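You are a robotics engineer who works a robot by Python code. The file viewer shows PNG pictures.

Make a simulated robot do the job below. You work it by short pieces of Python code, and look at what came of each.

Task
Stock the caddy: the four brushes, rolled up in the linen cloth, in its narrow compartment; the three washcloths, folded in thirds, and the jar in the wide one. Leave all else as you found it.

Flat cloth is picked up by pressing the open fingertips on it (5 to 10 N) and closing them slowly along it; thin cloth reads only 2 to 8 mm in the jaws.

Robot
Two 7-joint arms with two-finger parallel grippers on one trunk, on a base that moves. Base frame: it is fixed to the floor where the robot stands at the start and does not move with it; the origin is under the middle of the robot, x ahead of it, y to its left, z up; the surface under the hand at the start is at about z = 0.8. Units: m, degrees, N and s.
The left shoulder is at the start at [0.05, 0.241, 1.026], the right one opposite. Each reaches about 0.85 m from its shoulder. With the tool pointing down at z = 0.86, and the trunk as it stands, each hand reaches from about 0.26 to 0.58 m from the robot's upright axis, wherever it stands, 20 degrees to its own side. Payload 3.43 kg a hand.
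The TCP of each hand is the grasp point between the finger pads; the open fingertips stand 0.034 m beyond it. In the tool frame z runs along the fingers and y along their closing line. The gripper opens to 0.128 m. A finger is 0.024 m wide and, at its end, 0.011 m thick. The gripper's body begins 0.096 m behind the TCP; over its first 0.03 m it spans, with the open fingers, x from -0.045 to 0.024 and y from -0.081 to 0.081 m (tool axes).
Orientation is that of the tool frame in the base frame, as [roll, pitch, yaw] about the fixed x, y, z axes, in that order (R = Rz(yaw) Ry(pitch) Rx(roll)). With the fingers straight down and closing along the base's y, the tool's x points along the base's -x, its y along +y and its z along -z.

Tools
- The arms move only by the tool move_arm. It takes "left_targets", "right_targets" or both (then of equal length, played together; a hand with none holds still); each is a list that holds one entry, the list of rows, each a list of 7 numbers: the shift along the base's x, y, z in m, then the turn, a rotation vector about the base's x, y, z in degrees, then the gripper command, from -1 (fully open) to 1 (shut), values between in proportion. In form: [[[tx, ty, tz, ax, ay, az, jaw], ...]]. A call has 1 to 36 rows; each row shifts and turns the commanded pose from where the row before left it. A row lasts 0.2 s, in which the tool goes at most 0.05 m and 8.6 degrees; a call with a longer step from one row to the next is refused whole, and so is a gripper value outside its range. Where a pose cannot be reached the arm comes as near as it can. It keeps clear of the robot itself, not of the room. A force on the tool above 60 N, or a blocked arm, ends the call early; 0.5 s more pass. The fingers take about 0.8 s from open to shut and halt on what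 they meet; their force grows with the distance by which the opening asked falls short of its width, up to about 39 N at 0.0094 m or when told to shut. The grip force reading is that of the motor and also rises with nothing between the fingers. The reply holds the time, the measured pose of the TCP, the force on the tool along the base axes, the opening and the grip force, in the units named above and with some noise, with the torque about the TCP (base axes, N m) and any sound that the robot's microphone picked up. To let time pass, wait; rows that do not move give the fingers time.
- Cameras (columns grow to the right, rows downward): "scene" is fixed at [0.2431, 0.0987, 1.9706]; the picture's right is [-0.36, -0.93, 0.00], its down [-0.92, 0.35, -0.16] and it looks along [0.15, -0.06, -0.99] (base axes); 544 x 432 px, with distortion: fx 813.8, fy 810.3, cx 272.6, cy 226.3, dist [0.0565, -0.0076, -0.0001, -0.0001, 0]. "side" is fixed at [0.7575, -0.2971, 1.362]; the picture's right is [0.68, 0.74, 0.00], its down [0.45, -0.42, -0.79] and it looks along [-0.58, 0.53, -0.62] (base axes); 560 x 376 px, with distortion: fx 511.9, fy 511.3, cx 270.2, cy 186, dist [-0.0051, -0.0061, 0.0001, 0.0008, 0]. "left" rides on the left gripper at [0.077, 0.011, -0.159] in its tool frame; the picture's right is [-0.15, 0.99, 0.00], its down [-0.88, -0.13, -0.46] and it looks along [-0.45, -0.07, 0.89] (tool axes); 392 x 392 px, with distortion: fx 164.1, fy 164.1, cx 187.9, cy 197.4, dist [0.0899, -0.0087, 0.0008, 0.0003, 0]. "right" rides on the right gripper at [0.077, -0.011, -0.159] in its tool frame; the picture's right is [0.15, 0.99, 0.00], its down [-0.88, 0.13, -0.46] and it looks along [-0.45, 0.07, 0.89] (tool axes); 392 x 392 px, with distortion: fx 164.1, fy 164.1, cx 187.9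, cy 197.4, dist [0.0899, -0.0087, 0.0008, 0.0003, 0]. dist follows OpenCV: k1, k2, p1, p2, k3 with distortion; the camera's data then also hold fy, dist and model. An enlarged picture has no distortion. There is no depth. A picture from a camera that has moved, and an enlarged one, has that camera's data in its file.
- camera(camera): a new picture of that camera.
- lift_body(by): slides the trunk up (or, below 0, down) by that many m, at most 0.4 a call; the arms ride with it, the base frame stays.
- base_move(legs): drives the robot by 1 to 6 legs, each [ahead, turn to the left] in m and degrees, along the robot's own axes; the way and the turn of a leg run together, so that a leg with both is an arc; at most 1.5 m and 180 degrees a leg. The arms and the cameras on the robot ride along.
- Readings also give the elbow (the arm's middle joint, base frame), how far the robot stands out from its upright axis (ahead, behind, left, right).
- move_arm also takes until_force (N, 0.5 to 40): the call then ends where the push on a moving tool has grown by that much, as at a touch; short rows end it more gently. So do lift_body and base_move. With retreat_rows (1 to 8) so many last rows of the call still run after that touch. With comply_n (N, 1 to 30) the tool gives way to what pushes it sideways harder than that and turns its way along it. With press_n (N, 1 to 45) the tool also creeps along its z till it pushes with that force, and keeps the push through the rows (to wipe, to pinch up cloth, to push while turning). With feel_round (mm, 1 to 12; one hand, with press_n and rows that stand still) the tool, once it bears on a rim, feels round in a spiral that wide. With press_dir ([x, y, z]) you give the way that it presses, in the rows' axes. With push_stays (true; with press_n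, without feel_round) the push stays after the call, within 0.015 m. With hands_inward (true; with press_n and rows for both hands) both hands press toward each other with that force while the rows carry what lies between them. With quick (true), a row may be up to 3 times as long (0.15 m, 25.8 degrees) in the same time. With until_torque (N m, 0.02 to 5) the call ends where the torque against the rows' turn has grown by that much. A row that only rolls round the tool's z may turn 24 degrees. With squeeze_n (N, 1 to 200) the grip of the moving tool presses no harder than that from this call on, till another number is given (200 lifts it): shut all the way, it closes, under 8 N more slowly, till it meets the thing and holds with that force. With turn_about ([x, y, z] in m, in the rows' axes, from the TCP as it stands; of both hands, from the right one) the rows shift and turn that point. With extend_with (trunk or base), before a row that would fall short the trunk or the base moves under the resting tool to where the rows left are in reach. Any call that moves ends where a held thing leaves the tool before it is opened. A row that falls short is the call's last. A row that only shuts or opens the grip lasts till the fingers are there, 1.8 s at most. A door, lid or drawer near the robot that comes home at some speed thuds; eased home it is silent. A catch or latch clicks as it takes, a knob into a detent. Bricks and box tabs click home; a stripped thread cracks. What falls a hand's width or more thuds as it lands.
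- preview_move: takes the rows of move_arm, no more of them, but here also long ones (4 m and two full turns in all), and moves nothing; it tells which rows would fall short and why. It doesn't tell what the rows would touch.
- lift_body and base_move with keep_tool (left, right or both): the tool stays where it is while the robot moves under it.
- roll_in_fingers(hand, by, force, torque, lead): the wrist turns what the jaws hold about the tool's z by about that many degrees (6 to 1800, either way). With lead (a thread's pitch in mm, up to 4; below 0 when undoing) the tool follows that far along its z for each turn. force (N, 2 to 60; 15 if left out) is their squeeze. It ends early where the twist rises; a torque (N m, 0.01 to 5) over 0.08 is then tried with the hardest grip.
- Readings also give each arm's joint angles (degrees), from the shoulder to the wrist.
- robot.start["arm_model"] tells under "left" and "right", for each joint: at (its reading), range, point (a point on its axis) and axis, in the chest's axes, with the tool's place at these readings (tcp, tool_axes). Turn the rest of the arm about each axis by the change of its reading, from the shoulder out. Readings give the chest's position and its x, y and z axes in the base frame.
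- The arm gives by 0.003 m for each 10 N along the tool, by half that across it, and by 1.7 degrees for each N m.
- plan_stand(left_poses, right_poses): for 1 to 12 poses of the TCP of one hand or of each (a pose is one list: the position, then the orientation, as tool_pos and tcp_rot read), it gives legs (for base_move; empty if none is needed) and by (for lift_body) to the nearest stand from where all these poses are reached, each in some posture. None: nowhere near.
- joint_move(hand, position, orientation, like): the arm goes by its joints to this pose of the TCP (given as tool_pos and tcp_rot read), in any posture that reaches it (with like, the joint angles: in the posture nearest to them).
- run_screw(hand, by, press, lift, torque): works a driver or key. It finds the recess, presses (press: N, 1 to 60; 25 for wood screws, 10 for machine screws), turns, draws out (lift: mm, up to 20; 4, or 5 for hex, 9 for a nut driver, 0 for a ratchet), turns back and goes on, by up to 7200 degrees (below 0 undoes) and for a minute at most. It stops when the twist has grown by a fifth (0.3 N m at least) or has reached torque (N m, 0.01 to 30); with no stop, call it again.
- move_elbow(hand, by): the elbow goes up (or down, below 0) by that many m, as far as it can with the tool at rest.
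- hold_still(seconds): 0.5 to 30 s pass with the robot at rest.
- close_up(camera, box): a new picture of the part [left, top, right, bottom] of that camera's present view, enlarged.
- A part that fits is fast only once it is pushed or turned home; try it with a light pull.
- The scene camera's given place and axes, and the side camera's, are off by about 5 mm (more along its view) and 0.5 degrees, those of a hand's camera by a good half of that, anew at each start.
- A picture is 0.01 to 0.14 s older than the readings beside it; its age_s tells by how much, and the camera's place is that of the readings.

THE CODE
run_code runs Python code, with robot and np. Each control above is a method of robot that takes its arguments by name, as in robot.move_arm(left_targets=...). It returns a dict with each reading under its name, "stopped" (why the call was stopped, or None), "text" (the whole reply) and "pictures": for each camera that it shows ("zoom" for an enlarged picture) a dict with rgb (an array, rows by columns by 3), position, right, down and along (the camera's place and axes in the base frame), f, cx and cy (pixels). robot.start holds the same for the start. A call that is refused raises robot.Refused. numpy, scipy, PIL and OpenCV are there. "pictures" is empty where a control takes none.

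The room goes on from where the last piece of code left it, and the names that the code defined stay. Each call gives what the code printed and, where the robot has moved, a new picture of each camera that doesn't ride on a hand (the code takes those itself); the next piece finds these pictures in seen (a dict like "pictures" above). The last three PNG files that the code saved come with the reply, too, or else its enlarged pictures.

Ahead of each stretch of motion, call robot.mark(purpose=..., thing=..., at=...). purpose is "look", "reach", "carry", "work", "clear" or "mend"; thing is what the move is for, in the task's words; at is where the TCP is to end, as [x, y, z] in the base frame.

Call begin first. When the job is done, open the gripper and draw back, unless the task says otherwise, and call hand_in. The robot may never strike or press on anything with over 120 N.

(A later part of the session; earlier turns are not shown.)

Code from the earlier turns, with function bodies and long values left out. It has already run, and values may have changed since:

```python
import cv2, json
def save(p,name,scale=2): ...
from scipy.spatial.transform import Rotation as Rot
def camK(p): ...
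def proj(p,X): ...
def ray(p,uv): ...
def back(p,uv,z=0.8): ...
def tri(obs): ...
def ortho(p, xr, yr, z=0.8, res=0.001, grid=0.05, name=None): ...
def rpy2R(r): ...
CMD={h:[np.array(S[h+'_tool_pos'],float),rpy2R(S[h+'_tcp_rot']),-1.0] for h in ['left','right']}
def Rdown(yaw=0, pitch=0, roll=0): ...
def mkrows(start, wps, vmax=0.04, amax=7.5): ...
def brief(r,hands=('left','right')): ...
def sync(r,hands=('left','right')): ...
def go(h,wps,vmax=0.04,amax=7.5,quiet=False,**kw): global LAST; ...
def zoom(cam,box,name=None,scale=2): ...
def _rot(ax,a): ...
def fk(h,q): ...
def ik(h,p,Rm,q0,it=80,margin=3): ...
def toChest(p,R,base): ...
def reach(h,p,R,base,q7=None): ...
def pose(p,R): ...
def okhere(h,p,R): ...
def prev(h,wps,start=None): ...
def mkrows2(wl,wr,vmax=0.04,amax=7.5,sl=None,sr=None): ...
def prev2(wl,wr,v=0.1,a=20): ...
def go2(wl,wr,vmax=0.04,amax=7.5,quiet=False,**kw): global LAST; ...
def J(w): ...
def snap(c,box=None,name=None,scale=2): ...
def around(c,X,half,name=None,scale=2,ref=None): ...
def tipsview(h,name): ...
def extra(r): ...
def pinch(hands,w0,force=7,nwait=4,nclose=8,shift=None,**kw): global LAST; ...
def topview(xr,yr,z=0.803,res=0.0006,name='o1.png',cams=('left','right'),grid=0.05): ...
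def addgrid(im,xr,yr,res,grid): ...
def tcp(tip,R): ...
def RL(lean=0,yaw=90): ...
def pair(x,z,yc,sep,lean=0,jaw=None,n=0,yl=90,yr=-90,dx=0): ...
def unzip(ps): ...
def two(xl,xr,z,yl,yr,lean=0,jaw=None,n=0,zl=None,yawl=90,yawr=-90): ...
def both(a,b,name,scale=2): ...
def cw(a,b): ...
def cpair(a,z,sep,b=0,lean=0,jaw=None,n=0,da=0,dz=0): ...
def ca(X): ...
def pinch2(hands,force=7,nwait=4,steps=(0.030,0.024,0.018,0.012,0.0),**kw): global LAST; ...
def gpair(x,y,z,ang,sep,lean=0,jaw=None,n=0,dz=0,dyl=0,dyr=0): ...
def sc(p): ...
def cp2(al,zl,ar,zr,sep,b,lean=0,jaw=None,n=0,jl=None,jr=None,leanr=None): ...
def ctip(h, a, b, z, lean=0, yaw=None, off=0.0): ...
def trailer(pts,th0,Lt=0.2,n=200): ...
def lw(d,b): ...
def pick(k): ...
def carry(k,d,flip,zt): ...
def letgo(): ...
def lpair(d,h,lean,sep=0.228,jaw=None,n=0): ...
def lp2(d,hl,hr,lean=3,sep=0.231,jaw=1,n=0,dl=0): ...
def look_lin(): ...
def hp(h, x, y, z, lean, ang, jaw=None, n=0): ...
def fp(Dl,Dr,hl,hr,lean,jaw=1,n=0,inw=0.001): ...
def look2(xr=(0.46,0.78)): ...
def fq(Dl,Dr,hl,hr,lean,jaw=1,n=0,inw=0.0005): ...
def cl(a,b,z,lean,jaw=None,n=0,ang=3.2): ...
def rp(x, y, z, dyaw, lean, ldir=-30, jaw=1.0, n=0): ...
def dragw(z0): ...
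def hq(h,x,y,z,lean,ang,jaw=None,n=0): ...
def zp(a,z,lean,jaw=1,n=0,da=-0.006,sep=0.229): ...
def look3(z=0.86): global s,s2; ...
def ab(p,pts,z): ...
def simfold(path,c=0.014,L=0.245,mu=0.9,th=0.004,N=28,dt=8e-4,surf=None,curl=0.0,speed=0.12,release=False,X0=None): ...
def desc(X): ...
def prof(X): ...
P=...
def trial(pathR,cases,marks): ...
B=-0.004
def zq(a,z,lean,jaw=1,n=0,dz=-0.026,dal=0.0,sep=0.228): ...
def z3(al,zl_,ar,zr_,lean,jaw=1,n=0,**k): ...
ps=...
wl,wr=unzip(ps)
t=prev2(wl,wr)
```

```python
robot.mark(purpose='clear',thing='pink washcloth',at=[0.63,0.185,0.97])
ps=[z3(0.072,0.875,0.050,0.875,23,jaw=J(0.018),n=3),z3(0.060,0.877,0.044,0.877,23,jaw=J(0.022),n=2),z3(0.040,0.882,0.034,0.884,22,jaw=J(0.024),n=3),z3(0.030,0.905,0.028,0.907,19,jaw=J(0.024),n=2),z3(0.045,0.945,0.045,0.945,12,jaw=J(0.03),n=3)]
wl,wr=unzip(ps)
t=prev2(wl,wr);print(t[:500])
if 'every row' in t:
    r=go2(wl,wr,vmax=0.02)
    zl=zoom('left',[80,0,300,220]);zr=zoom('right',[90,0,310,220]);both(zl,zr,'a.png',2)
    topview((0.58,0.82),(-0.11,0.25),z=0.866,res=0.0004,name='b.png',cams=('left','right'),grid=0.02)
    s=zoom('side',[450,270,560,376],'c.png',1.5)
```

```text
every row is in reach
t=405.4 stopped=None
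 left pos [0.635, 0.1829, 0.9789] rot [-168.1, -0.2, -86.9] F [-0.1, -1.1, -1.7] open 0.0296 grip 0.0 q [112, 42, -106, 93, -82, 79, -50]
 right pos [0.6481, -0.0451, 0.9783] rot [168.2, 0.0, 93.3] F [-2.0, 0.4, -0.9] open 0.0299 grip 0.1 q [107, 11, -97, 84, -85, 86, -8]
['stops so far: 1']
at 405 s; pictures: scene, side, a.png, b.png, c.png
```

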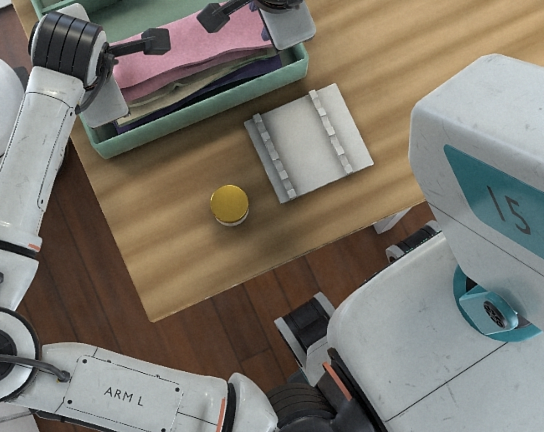

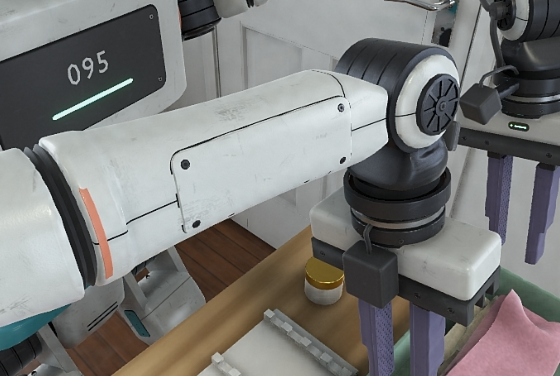

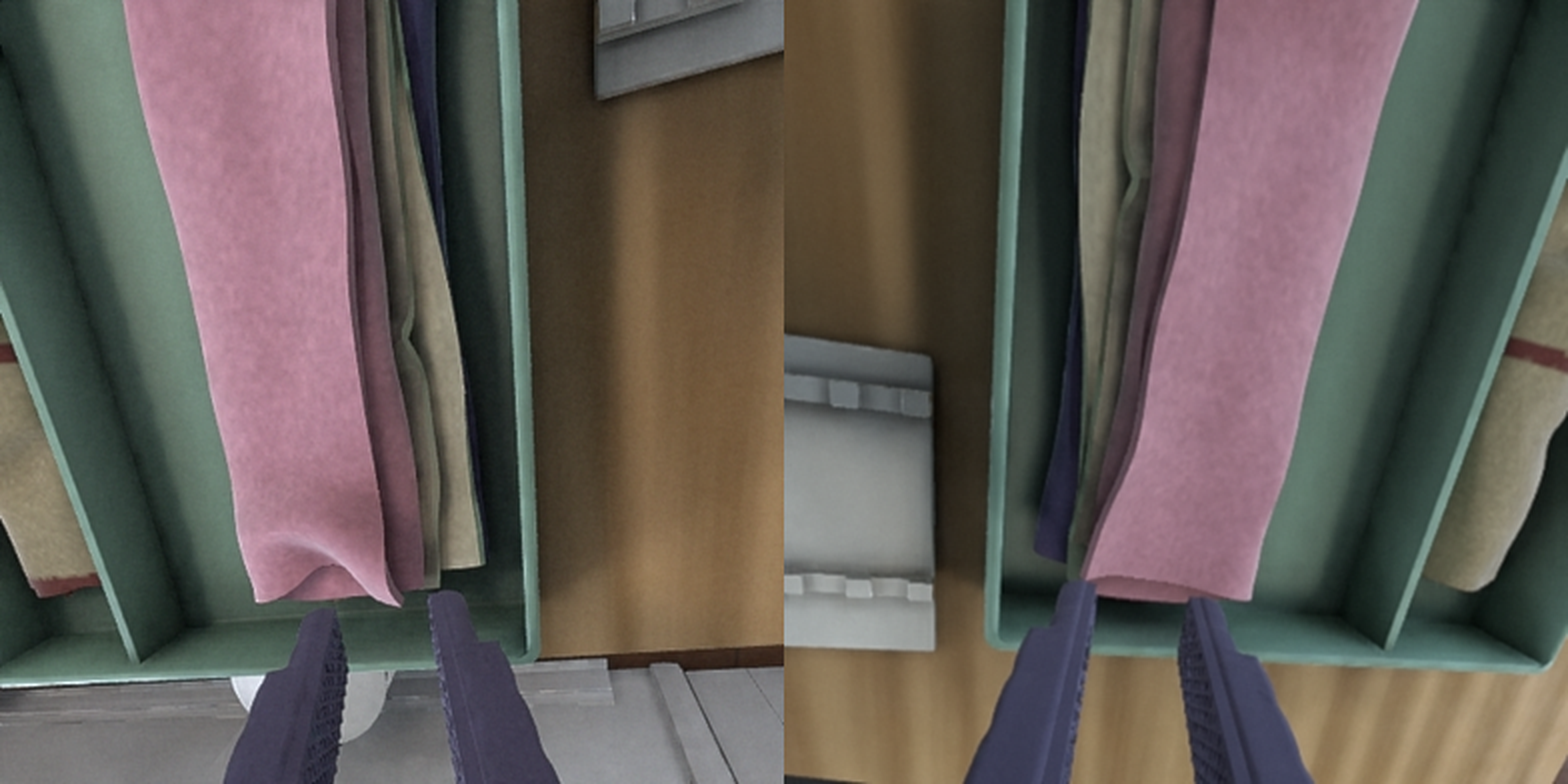

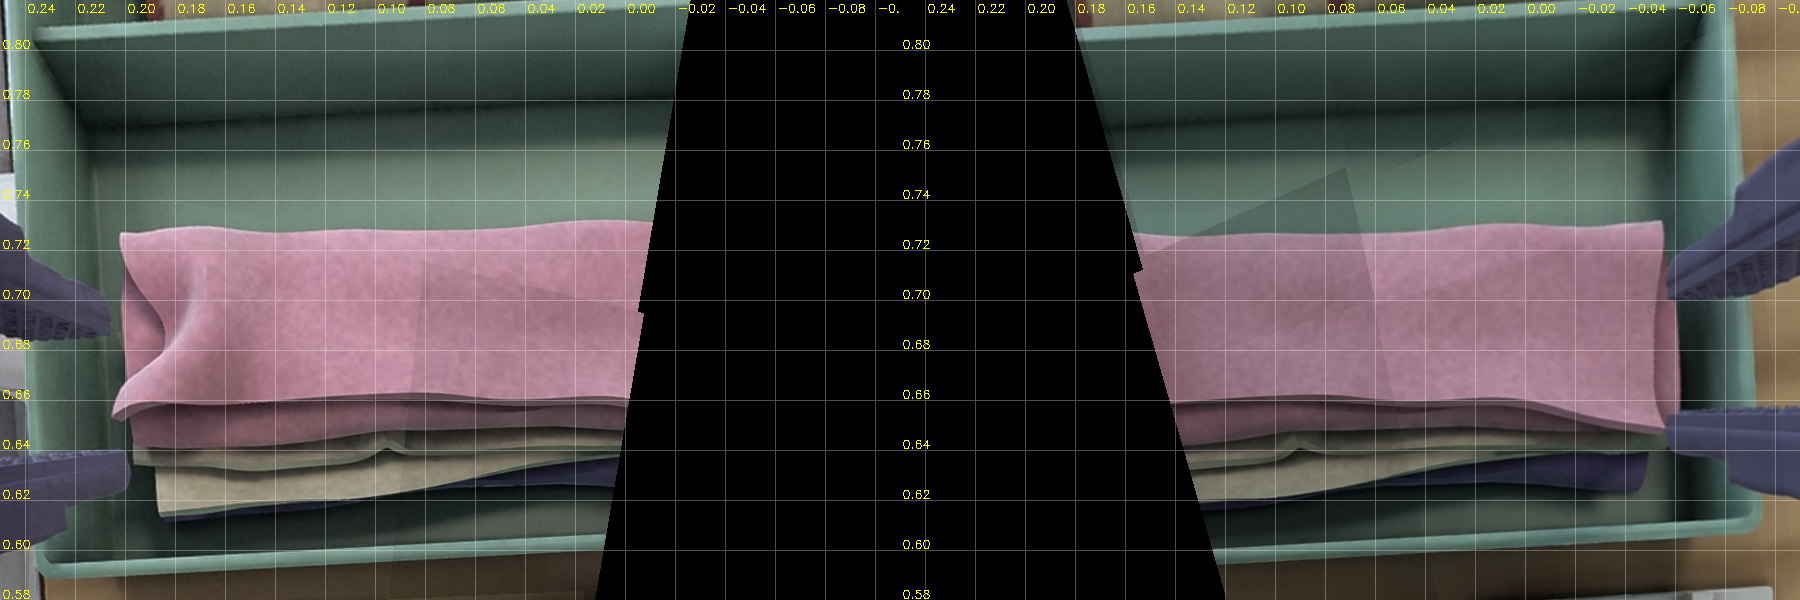

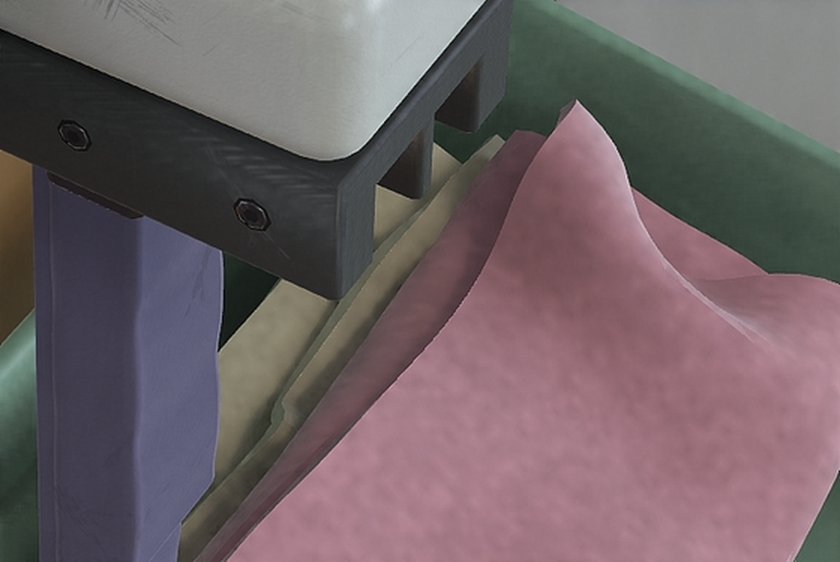

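```python
X,e=tri([(zl,np.array([(401,605)])/2),(s,np.array([(577,101)])/1.5)]);print('top corner L',np.round(ca(X),3),e)
X,e=tri([(zl,np.array([(424,588)])/2),(s,np.array([(515,131)])/1.5)]);print('fold1 L',np.round(ca(X),3),e)
s2=around('scene',(0.67,0.07,0.87),100,'c.png',2)
S2=sc(s2)
for z in (0.86,0.87,0.88):
    print(z,'L',ab(zl,[(352,330),(345,150),(330,10)],z),'side',[np.round(ca(back(s,[np.array(u)/1.5],z))[0][:2],3).tolist() for u in [(470,290),(370,400),(250,535)]])
```

```text
top corner L [[0.055 0.128 0.876]] [0.0009876735708747595, 0.0009876735708746755]
fold1 L [[0.046 0.126 0.86 ]] [0.00058757227658236, 0.0005875722765822993]
0.86 L [[0.062, 0.016], [0.054, -0.039], [0.053, -0.075]] side [[0.059, 0.076], [0.057, 0.034], [0.054, -0.014]]
0.87 L [[0.059, 0.017], [0.052, -0.036], [0.05, -0.071]] side [[0.061, 0.067], [0.058, 0.025], [0.056, -0.021]]
0.88 L [[0.056, 0.017], [0.05, -0.034], [0.048, -0.067]] side [[0.062, 0.058], [0.06, 0.017], [0.057, -0.028]]
at 405 s; pictures: c.png
```

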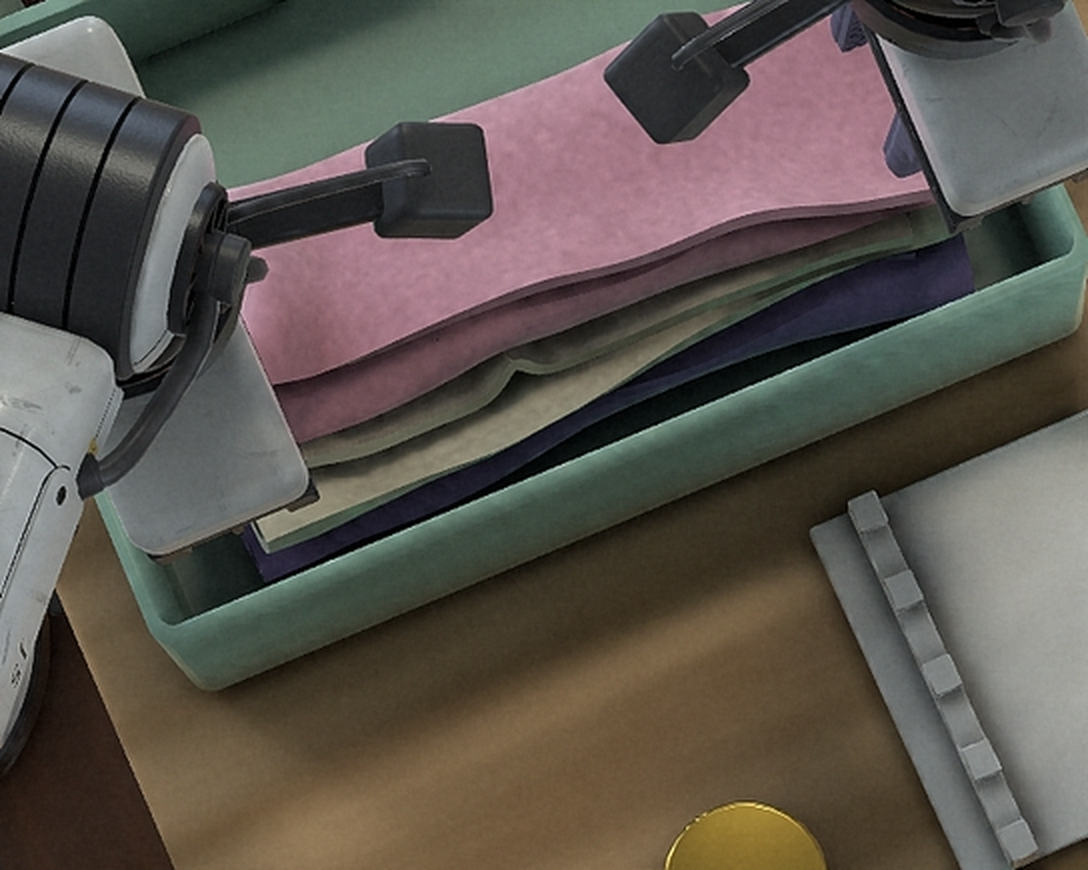

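```python
j1=around('scene',(0.457,0.079,0.84),36);j2=around('side',(0.457,0.079,0.84),36)
def lid(p):
    im=np.asarray(p['rgb']).astype(np.uint8);h=cv2.cvtColor(im,cv2.COLOR_RGB2HSV)
    m=((h[...,0]>20)&(h[...,0]<32)&(h[...,1]>170)).astype(np.uint8)
    m=cv2.morphologyEx(m,cv2.MORPH_OPEN,np.ones((5,5),np.uint8))
    cs,_=cv2.findContours(m,cv2.RETR_EXTERNAL,cv2.CHAIN_APPROX_NONE);c=max(cs,key=cv2.contourArea)
    return c[:,0,:].astype(float)
for z in (0.845,0.85):
  for nm,p in (('scene',sc(j1)),('side',j2)):
    Q=back(p,lid(p),z)[:,:2];(cx,cy),rad=cv2.minEnclosingCircle(Q.astype(np.float32));print(z,nm,round(cx,4),round(cy,4),round(2*rad,4))
save(j1,'a.png',1.5);save(j2,'b.png',1.5)
def jp(x,y,z,lean=8,ang=3.2,jaw=None,n=0):
    R=Rot.from_euler('z',ang,degrees=True)*RL(lean,0);return (tcp((x,y,z),R),R,jaw,n)
P=cw(0.171,0.03)
print(P,prev('left',[jp(0.50,0.11,0.93),jp(0.459,0.079,0.815),jp(0.47,0.08,0.92),jp(P[0]-0.03,P[1],0.92),jp(P[0],P[1],0.90),jp(P[0],P[1],0.82)])[:500])
```

```text
Traceback (most recent call last):
  File "code145", line 10, in <module>
    Q=back(p,lid(p),z)[:,:2];(cx,cy),rad=cv2.minEnclosingCircle(Q.astype(np.float32));print(z,nm,round(cx,4),round(cy,4),round(2*rad,4))
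             ~~~^^^
  File "code145", line 6, in lid
    cs,_=cv2.findContours(m,cv2.RETR_EXTERNAL,cv2.CHAIN_APPROX_NONE);c=max(cs,key=cv2.contourArea)
                                                                       ~~~^^^^^^^^^^^^^^^^^^^^^^^^
ValueError: max() iterable argument is empty
at 405 s; pictures: 1865_zoom.png, 1867_zoom.png
```

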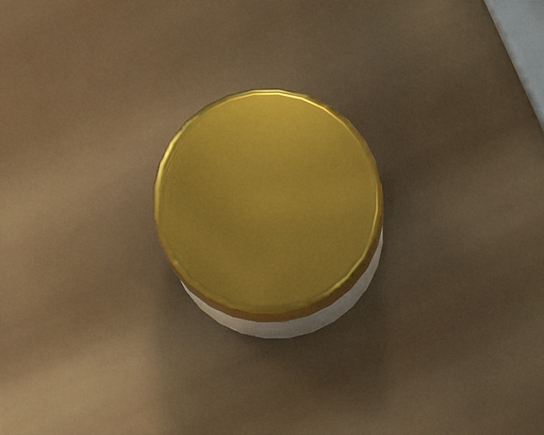

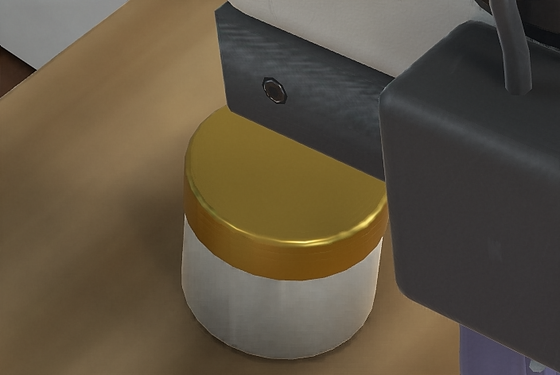

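```python
def circ(Q):
    A_=np.c_[2*Q,np.ones(len(Q))];sol=np.linalg.lstsq(A_,(Q**2).sum(1),rcond=None)[0]
    return np.round(sol[:2],4),round(2*np.sqrt(sol[2]+sol[0]**2+sol[1]**2),4)
for z in (0.842,0.848,0.854):
    print(z,circ(back(sc(j1),[(268,90),(155,200),(381,200),(268,313),(186,122),(350,122),(348,281),(188,281)],z)[:,:2]),circ(back(j2,[(186,165),(200,125),(200,203),(245,235),(305,244),(360,228),(385,200)],z)[:,:2]))
print('base',circ(back(j2,[(182,292),(200,328),(240,352),(290,359),(335,348),(368,318)],0.802)[:,:2]))
def jp(x,y,z,lean=8,ang=3.2,jaw=None,n=0):
    R=Rot.from_euler('z',ang,degrees=True)*RL(lean,0);return (tcp((x,y,z),R),R,jaw,n)
P=cw(0.171,0.03)
for ln in (5,8,11):
    print(ln,P,prev('left',[jp(0.50,0.11,0.93,ln),jp(0.459,0.079,0.815,ln),jp(0.47,0.08,0.92,ln),jp(P[0]-0.03,P[1],0.92,ln),jp(P[0],P[1],0.90,ln),jp(P[0],P[1],0.82,ln)])[:500])
```

```text
0.842 (array([0.4556, 0.0876]), np.float64(0.0533)) (array([0.4534, 0.085 ]), np.float64(0.0537))
0.848 (array([0.4544, 0.0877]), np.float64(0.0531)) (array([0.4569, 0.0806]), np.float64(0.0531))
0.854 (array([0.4532, 0.0878]), np.float64(0.0528)) (array([0.4604, 0.0762]), np.float64(0.0525))
base (array([0.4565, 0.081 ]), np.float64(0.0525))
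5 [0.77305873 0.1104987 ] every row is in reach
8 [0.77305873 0.1104987 ] every row is in reach
11 [0.77305873 0.1104987 ] every row is in reach
at 405 s; pictures: scene, side
```

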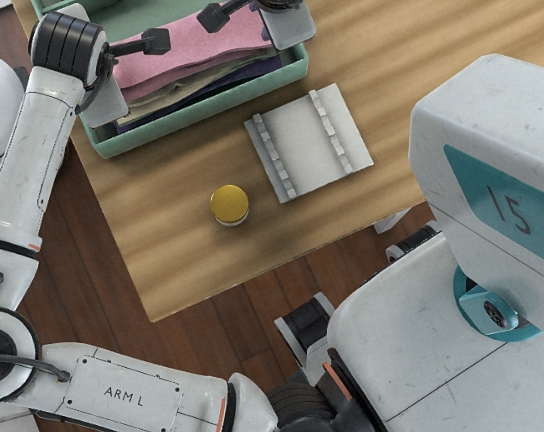

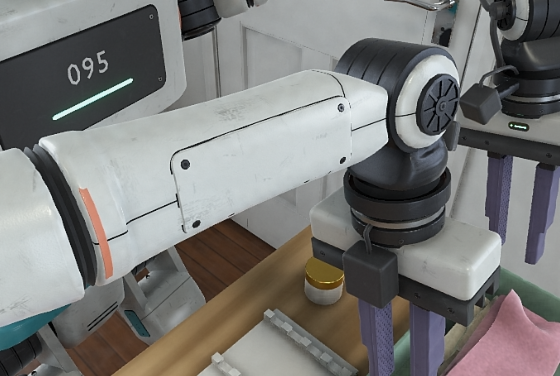

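```python
o=J(0.075)
Rm=Rot.from_euler('z',3.2,degrees=True)*RL(8,50)
wl=[(tcp((0.55,0.14,0.94),Rm),Rm,J(0.055),0),jp(0.452,0.085,0.905,6,jaw=o),jp(0.453,0.084,0.875,6,jaw=o,n=2)]
wr=[hq('right',0.60,-0.15,0.97,8,3,J(0.06)),hq('right',0.55,-0.26,0.98,4,3,J(0.09)),hq('right',0.54,-0.28,0.98,3,3,J(0.10))]
t=prev2(wl,wr);print(t[:500])
if 'every row' in t:
    robot.mark(purpose='reach',thing='jar',at=[0.455,0.083,0.85])
    r=go2(wl,wr,vmax=0.035)
    zl=zoom('left',[110,70,270,230],'a.png',2)
    topview((0.38,0.54),(0.0,0.17),z=0.846,res=0.00025,name='b.png',cams=('left',),grid=0.01)
    s=zoom('side',[450,270,560,376],'c.png',1.5)
```

```text
every row is in reach
t=409.0 stopped=None
 left pos [0.4491, 0.0842, 0.9083] rot [-179.8, 5.7, -176.7] F [1.4, -0.2, -0.2] open 0.0746 grip 0.2 q [107, 48, -105, 134, -88, 79, -104]
 right pos [0.5375, -0.2804, 1.0139] rot [177.0, 0.1, 93.2] F [-0.9, 0.1, 1.1] open 0.0998 grip 0.1 q [114, 56, -91, 126, -71, 97, -10]
['stops so far: 1']
at 409 s; pictures: scene, side, a.png, b.png, c.png
```

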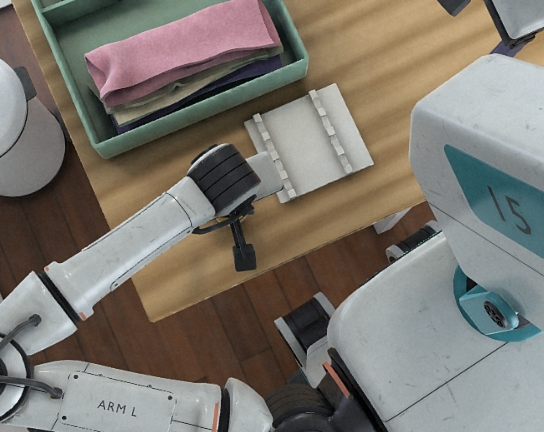

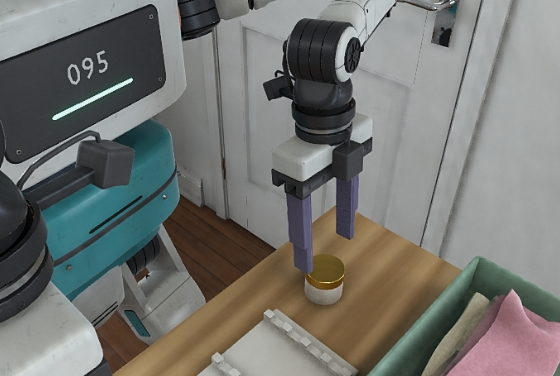

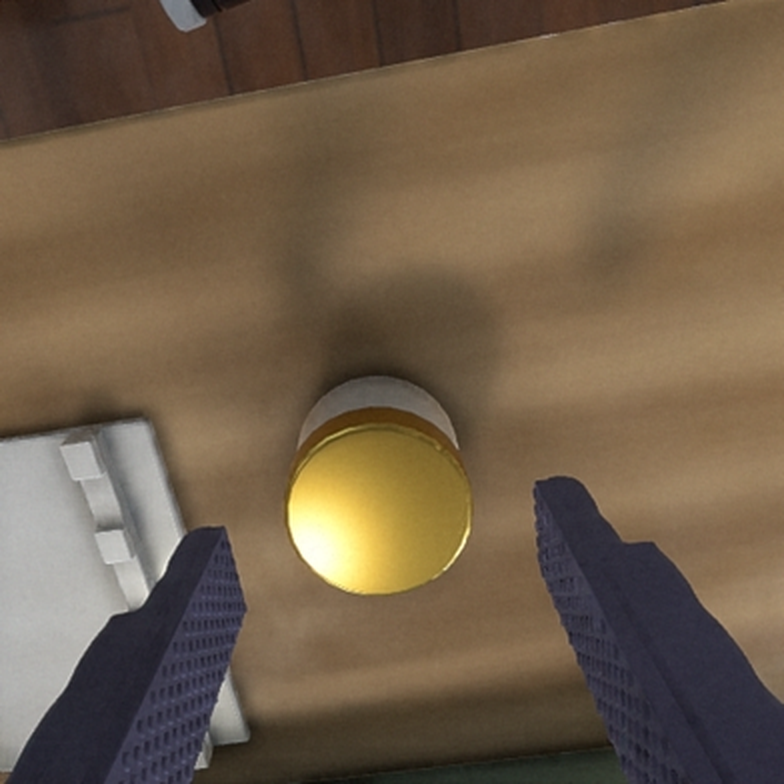

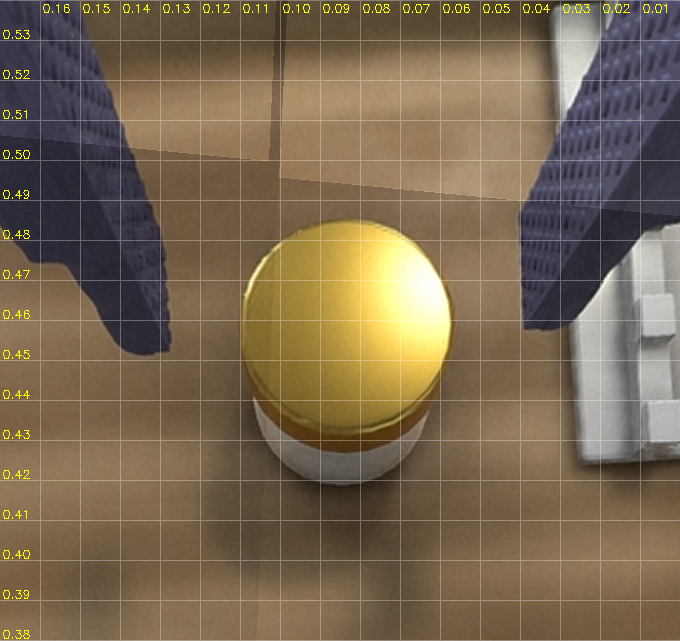

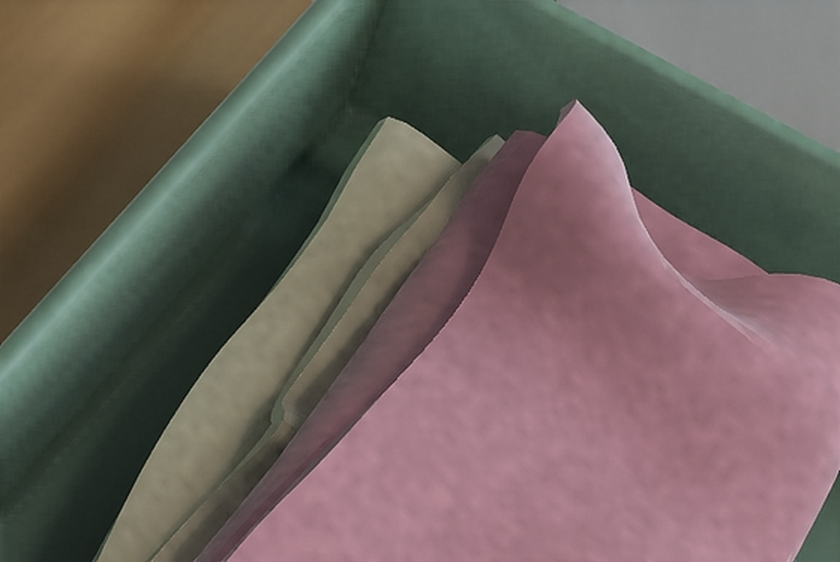

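```python
r=go('left',[jp(0.4595,0.083,0.835,6,jaw=o,n=3),jp(0.4605,0.083,0.816,6,jaw=o,n=2)],vmax=0.02)
P_=CMD['left']
r=go('left',[(P_[0],P_[1],1.0,1)],squeeze_n=15);extra(r)
if 0.045<r['left_opening']<0.058:
    robot.mark(purpose='carry',thing='jar',at=[0.771,0.11,0.855])
    P=cw(0.170,0.03)
    w=[jp(0.465,0.084,0.86,6,jaw=1.0,n=3),jp(0.50,0.088,0.905,6,jaw=1.0,n=2),jp(0.60,0.097,0.925,6,jaw=1.0),jp(0.72,0.107,0.925,6,jaw=1.0),jp(P[0]+0.002,P[1],0.905,6,jaw=1.0,n=3)]
    t=prev('left',w);print(t[:300])
    if 'every row' in t:
        r=go('left',w,vmax=0.03)
        zl=zoom('left',[90,40,290,240],'a.png',2)
        topview((0.66,0.86),(0.0,0.22),z=0.866,res=0.0003,name='b.png',cams=('left',),grid=0.01)
```

```text
t=411.1 stopped=None
 left pos [0.4576, 0.0833, 0.8503] rot [-179.8, 5.7, -176.7] F [0.1, -1.9, 0.0] open 0.0746 grip 0.0 q [100, 45, -111, 132, -99, 74, -102]
t=413.0 stopped=None
 left pos [0.4573, 0.0835, 0.8501] rot [-179.8, 5.7, -176.6] F [0.2, -2.1, -0.3] open 0.0526 grip 15.2 q [100, 45, -111, 132, -99, 74, -102]
every row is in reach
t=416.9 stopped=None
 left pos [0.7705, 0.1104, 0.9384] rot [180.0, 5.8, -176.7] F [-0.6, -1.7, -1.6] open 0.0526 grip 15.0 q [97, 4, -99, 32, -81, 86, -161]
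at 417 s; pictures: scene, side, a.png, b.png
```

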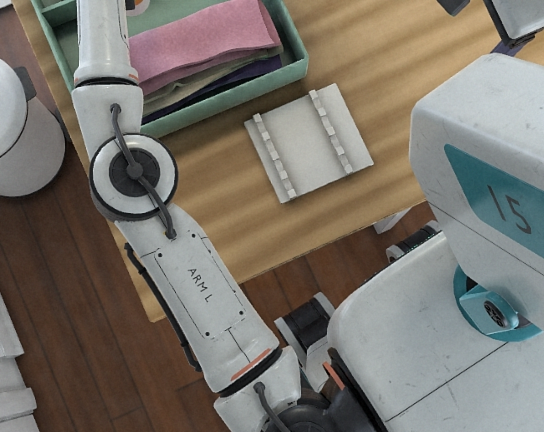

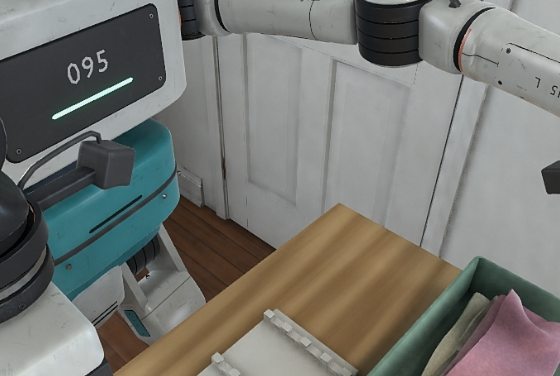

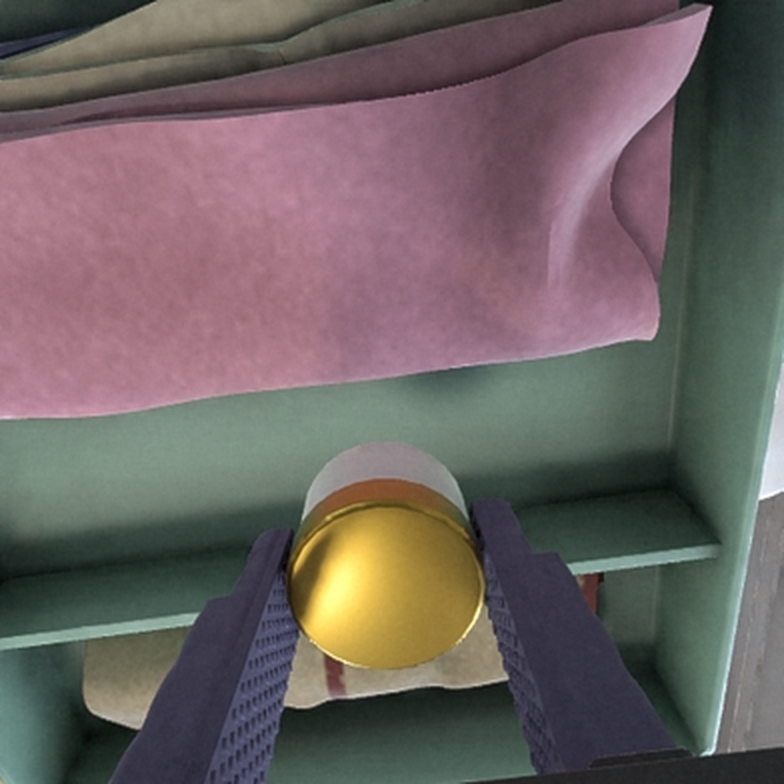

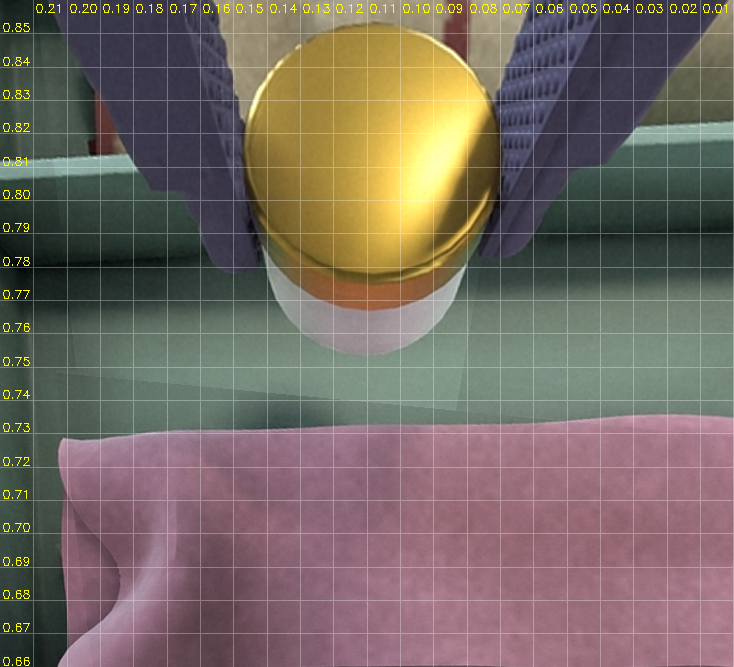

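```python
r=go('left',[jp(P[0]+0.002,P[1],0.831,6,jaw=1.0,n=5)],vmax=0.02)
r=go('left',[jp(P[0]+0.002,P[1],0.815,6,jaw=1.0,n=6)],vmax=0.02,until_force=5);extra(r)
zl=zoom('left',[90,40,290,240],'a.png',2)
```

```text
t=418.3 stopped=None
 left pos [0.7705, 0.1105, 0.8645] rot [-180.0, 5.9, -176.7] F [1.9, -0.7, -2.6] open 0.0526 grip 14.9 q [90, 4, -101, 33, -83, 79, -160]
t=419.9 stopped=stopped in row 5 (left hand): the force on the tool changed by as much as was asked; the commanded pose now lies on the row's line, as far along as the tool got
 left pos [0.7704, 0.1108, 0.856] rot [-179.9, 5.9, -176.7] F [0.8, -1.4, 0.3] open 0.0526 grip 14.7 q [89, 4, -101, 33, -83, 78, -160]
["stopped in row 5 (left hand): the force on the tool changed by as much as was asked; the commanded pose now lies on the row's line, as far along as the tool got"]
at 420 s; pictures: scene, side, a.png
```

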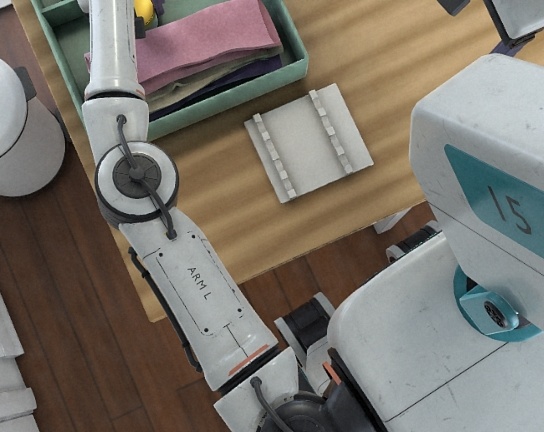

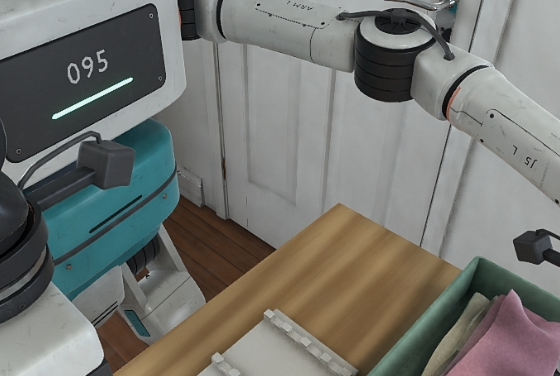

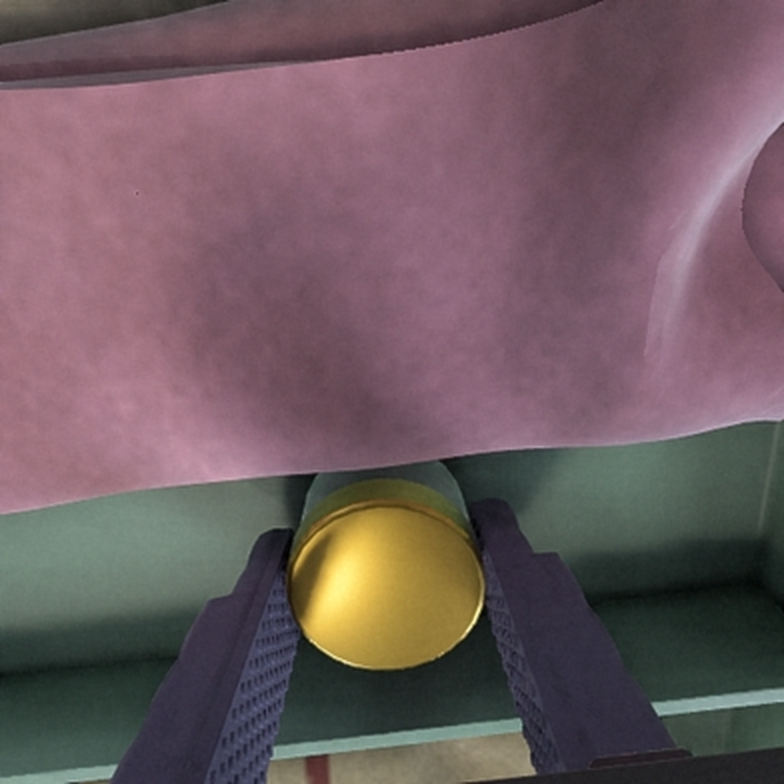

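```python
robot.mark(purpose='clear',thing='jar',at=[0.52,0.25,1.02])
P_=CMD['left']
w=[(P_[0],P_[1],J(0.072),1),(P_[0],P_[1],J(0.072),1),jp(P[0]-0.001,P[1],0.87,6,jaw=J(0.075),n=3),jp(P[0]-0.012,P[1],0.93,8,jaw=J(0.085),n=2),jp(0.725,0.115,0.99,10,jaw=J(0.10),n=2)]
t=prev('left',w);print(t[:300])
if 'every row' in t:
    r=go('left',w,vmax=0.035)
    a=snap('left');save(a,'a.png',2.5)
    topview((0.58,0.97),(-0.12,0.28),z=0.84,res=0.0004,name='b.png',cams=('left',),grid=0.05)
```

```text
every row is in reach
t=422.8 stopped=None
 left pos [0.7194, 0.1151, 1.0233] rot [-180.0, 10.1, -176.6] F [0.3, -1.1, -2.3] open 0.0997 grip 0.0 q [107, 20, -96, 63, -81, 88, -146]
at 423 s; pictures: scene, side, a.png, b.png
```

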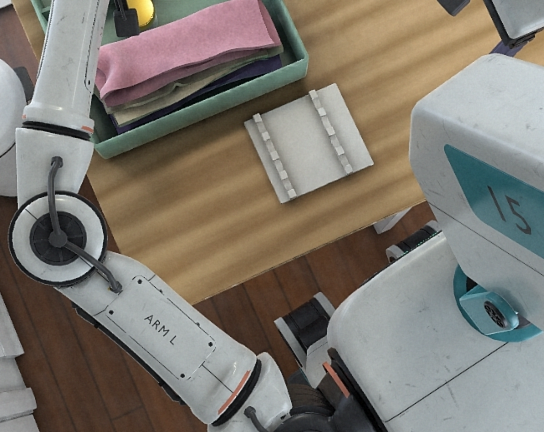

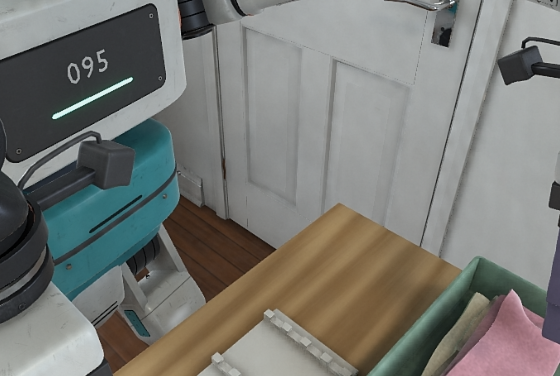

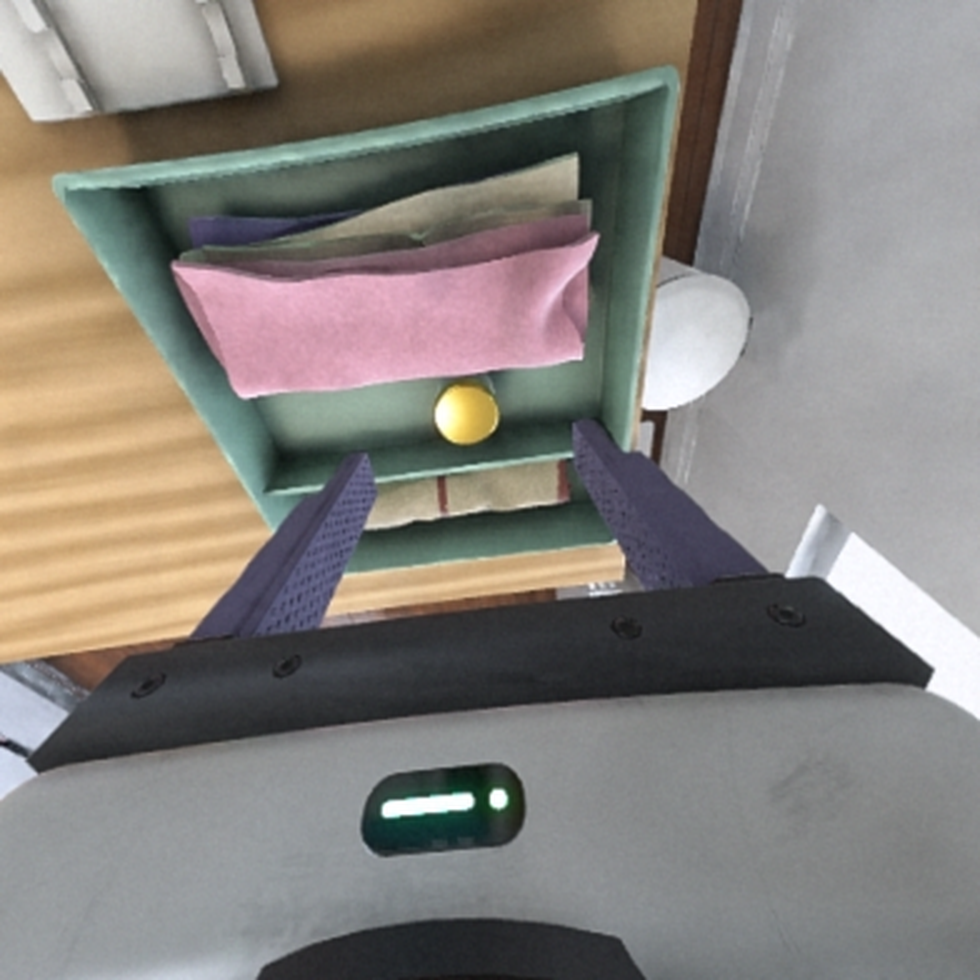

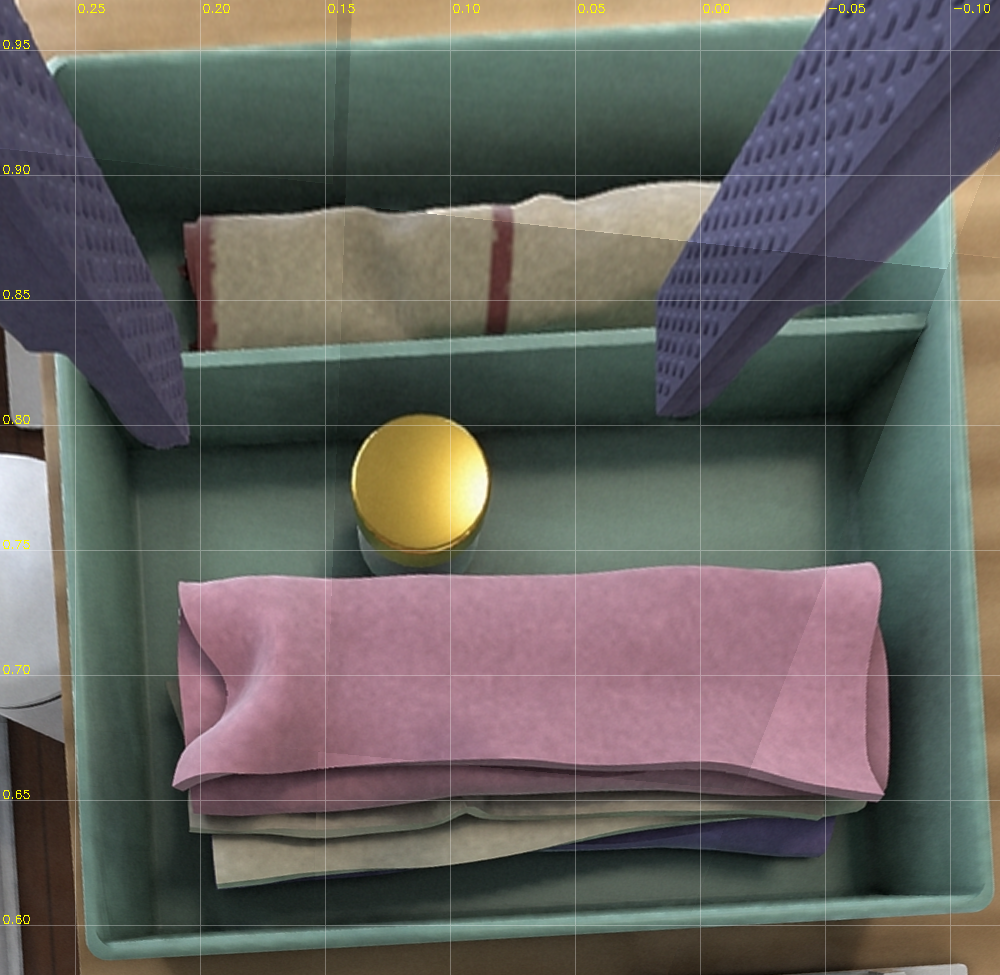

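```python
robot.mark(purpose='clear',thing='caddy',at=[0.47,0.27,1.03])
w=[jp(0.60,0.19,1.0,7,jaw=-1.0),jp(0.475,0.27,1.0,4,jaw=-1.0)]
t=prev('left',w);print(t[:300])
if 'every row' in t:
    r=go('left',w,vmax=0.04)
    s0=robot.start['pictures']['scene'];s1=snap('scene');both(s0,s1,'a.png',1.6)
    topview((0.42,0.97),(-0.16,0.30),z=0.84,res=0.0006,name='b.png',cams=('left','scene'),grid=0.05)
    print(r['text'])
```

```text
every row is in reach
t=424.8 stopped=None
 left pos [0.4728, 0.2702, 1.0339] rot [-179.8, 4.0, -176.7] F [0.4, -0.7, -0.2] open 0.1277 grip 0.0 q [116, 70, -94, 112, -76, 102, -146]
clock: 424.8
left_tool_pos: [0.4728, 0.2702, 1.0339]
left_tcp_rot: [-179.8, 4.0, -176.7]
left_wrist_force: [0.4, -0.7, -0.2]
left_ft_torque: [0.02, -0.1, -0.01]
left_opening: 0.1277
left_finger_force: 0.0
left_joint angles: [116.3, 69.9, -94.0, 111.8, -75.7, 102.3, -145.5]
left_elbow: [0.2021, 0.405, 1.182]
right_tool_pos: [0.538, -0.2805, 1.0136]
right_tcp_rot: [177.0, 0.1, 93.2]
right_wrist_force: [-0.5, 0.9, 0.2]
right_ft_torque: [-0.36, -0.09, 0.06]
right_opening: 0.0998
right_finger_force: 0.0
right_joint angles: [114.4, 56.4, -91.4, 126.5, -70.9, 96.6, -10.1]
right_elbow: [0.473, -0.574, 1.205]
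left joints allow a turn about the tool's z of: [20.0, -320.0]
trunk travel left (down, up): [-0.3, 0.101]
robot x, y, heading: [0.1548, -0.1416, 12.3]
stands out: [0.44, 0.28, 0.59, 0.55]
chest position: [0.1535, -0.1433, 1.1281]
chest axes: [[0.9774, 0.2115, -0.0002], [-0.2115, 0.9774, 0.0001], [0.0002, -0.0001, 1.0]]
stops so far: 1
at 425 s; pictures: scene, side, a.png, b.png
```

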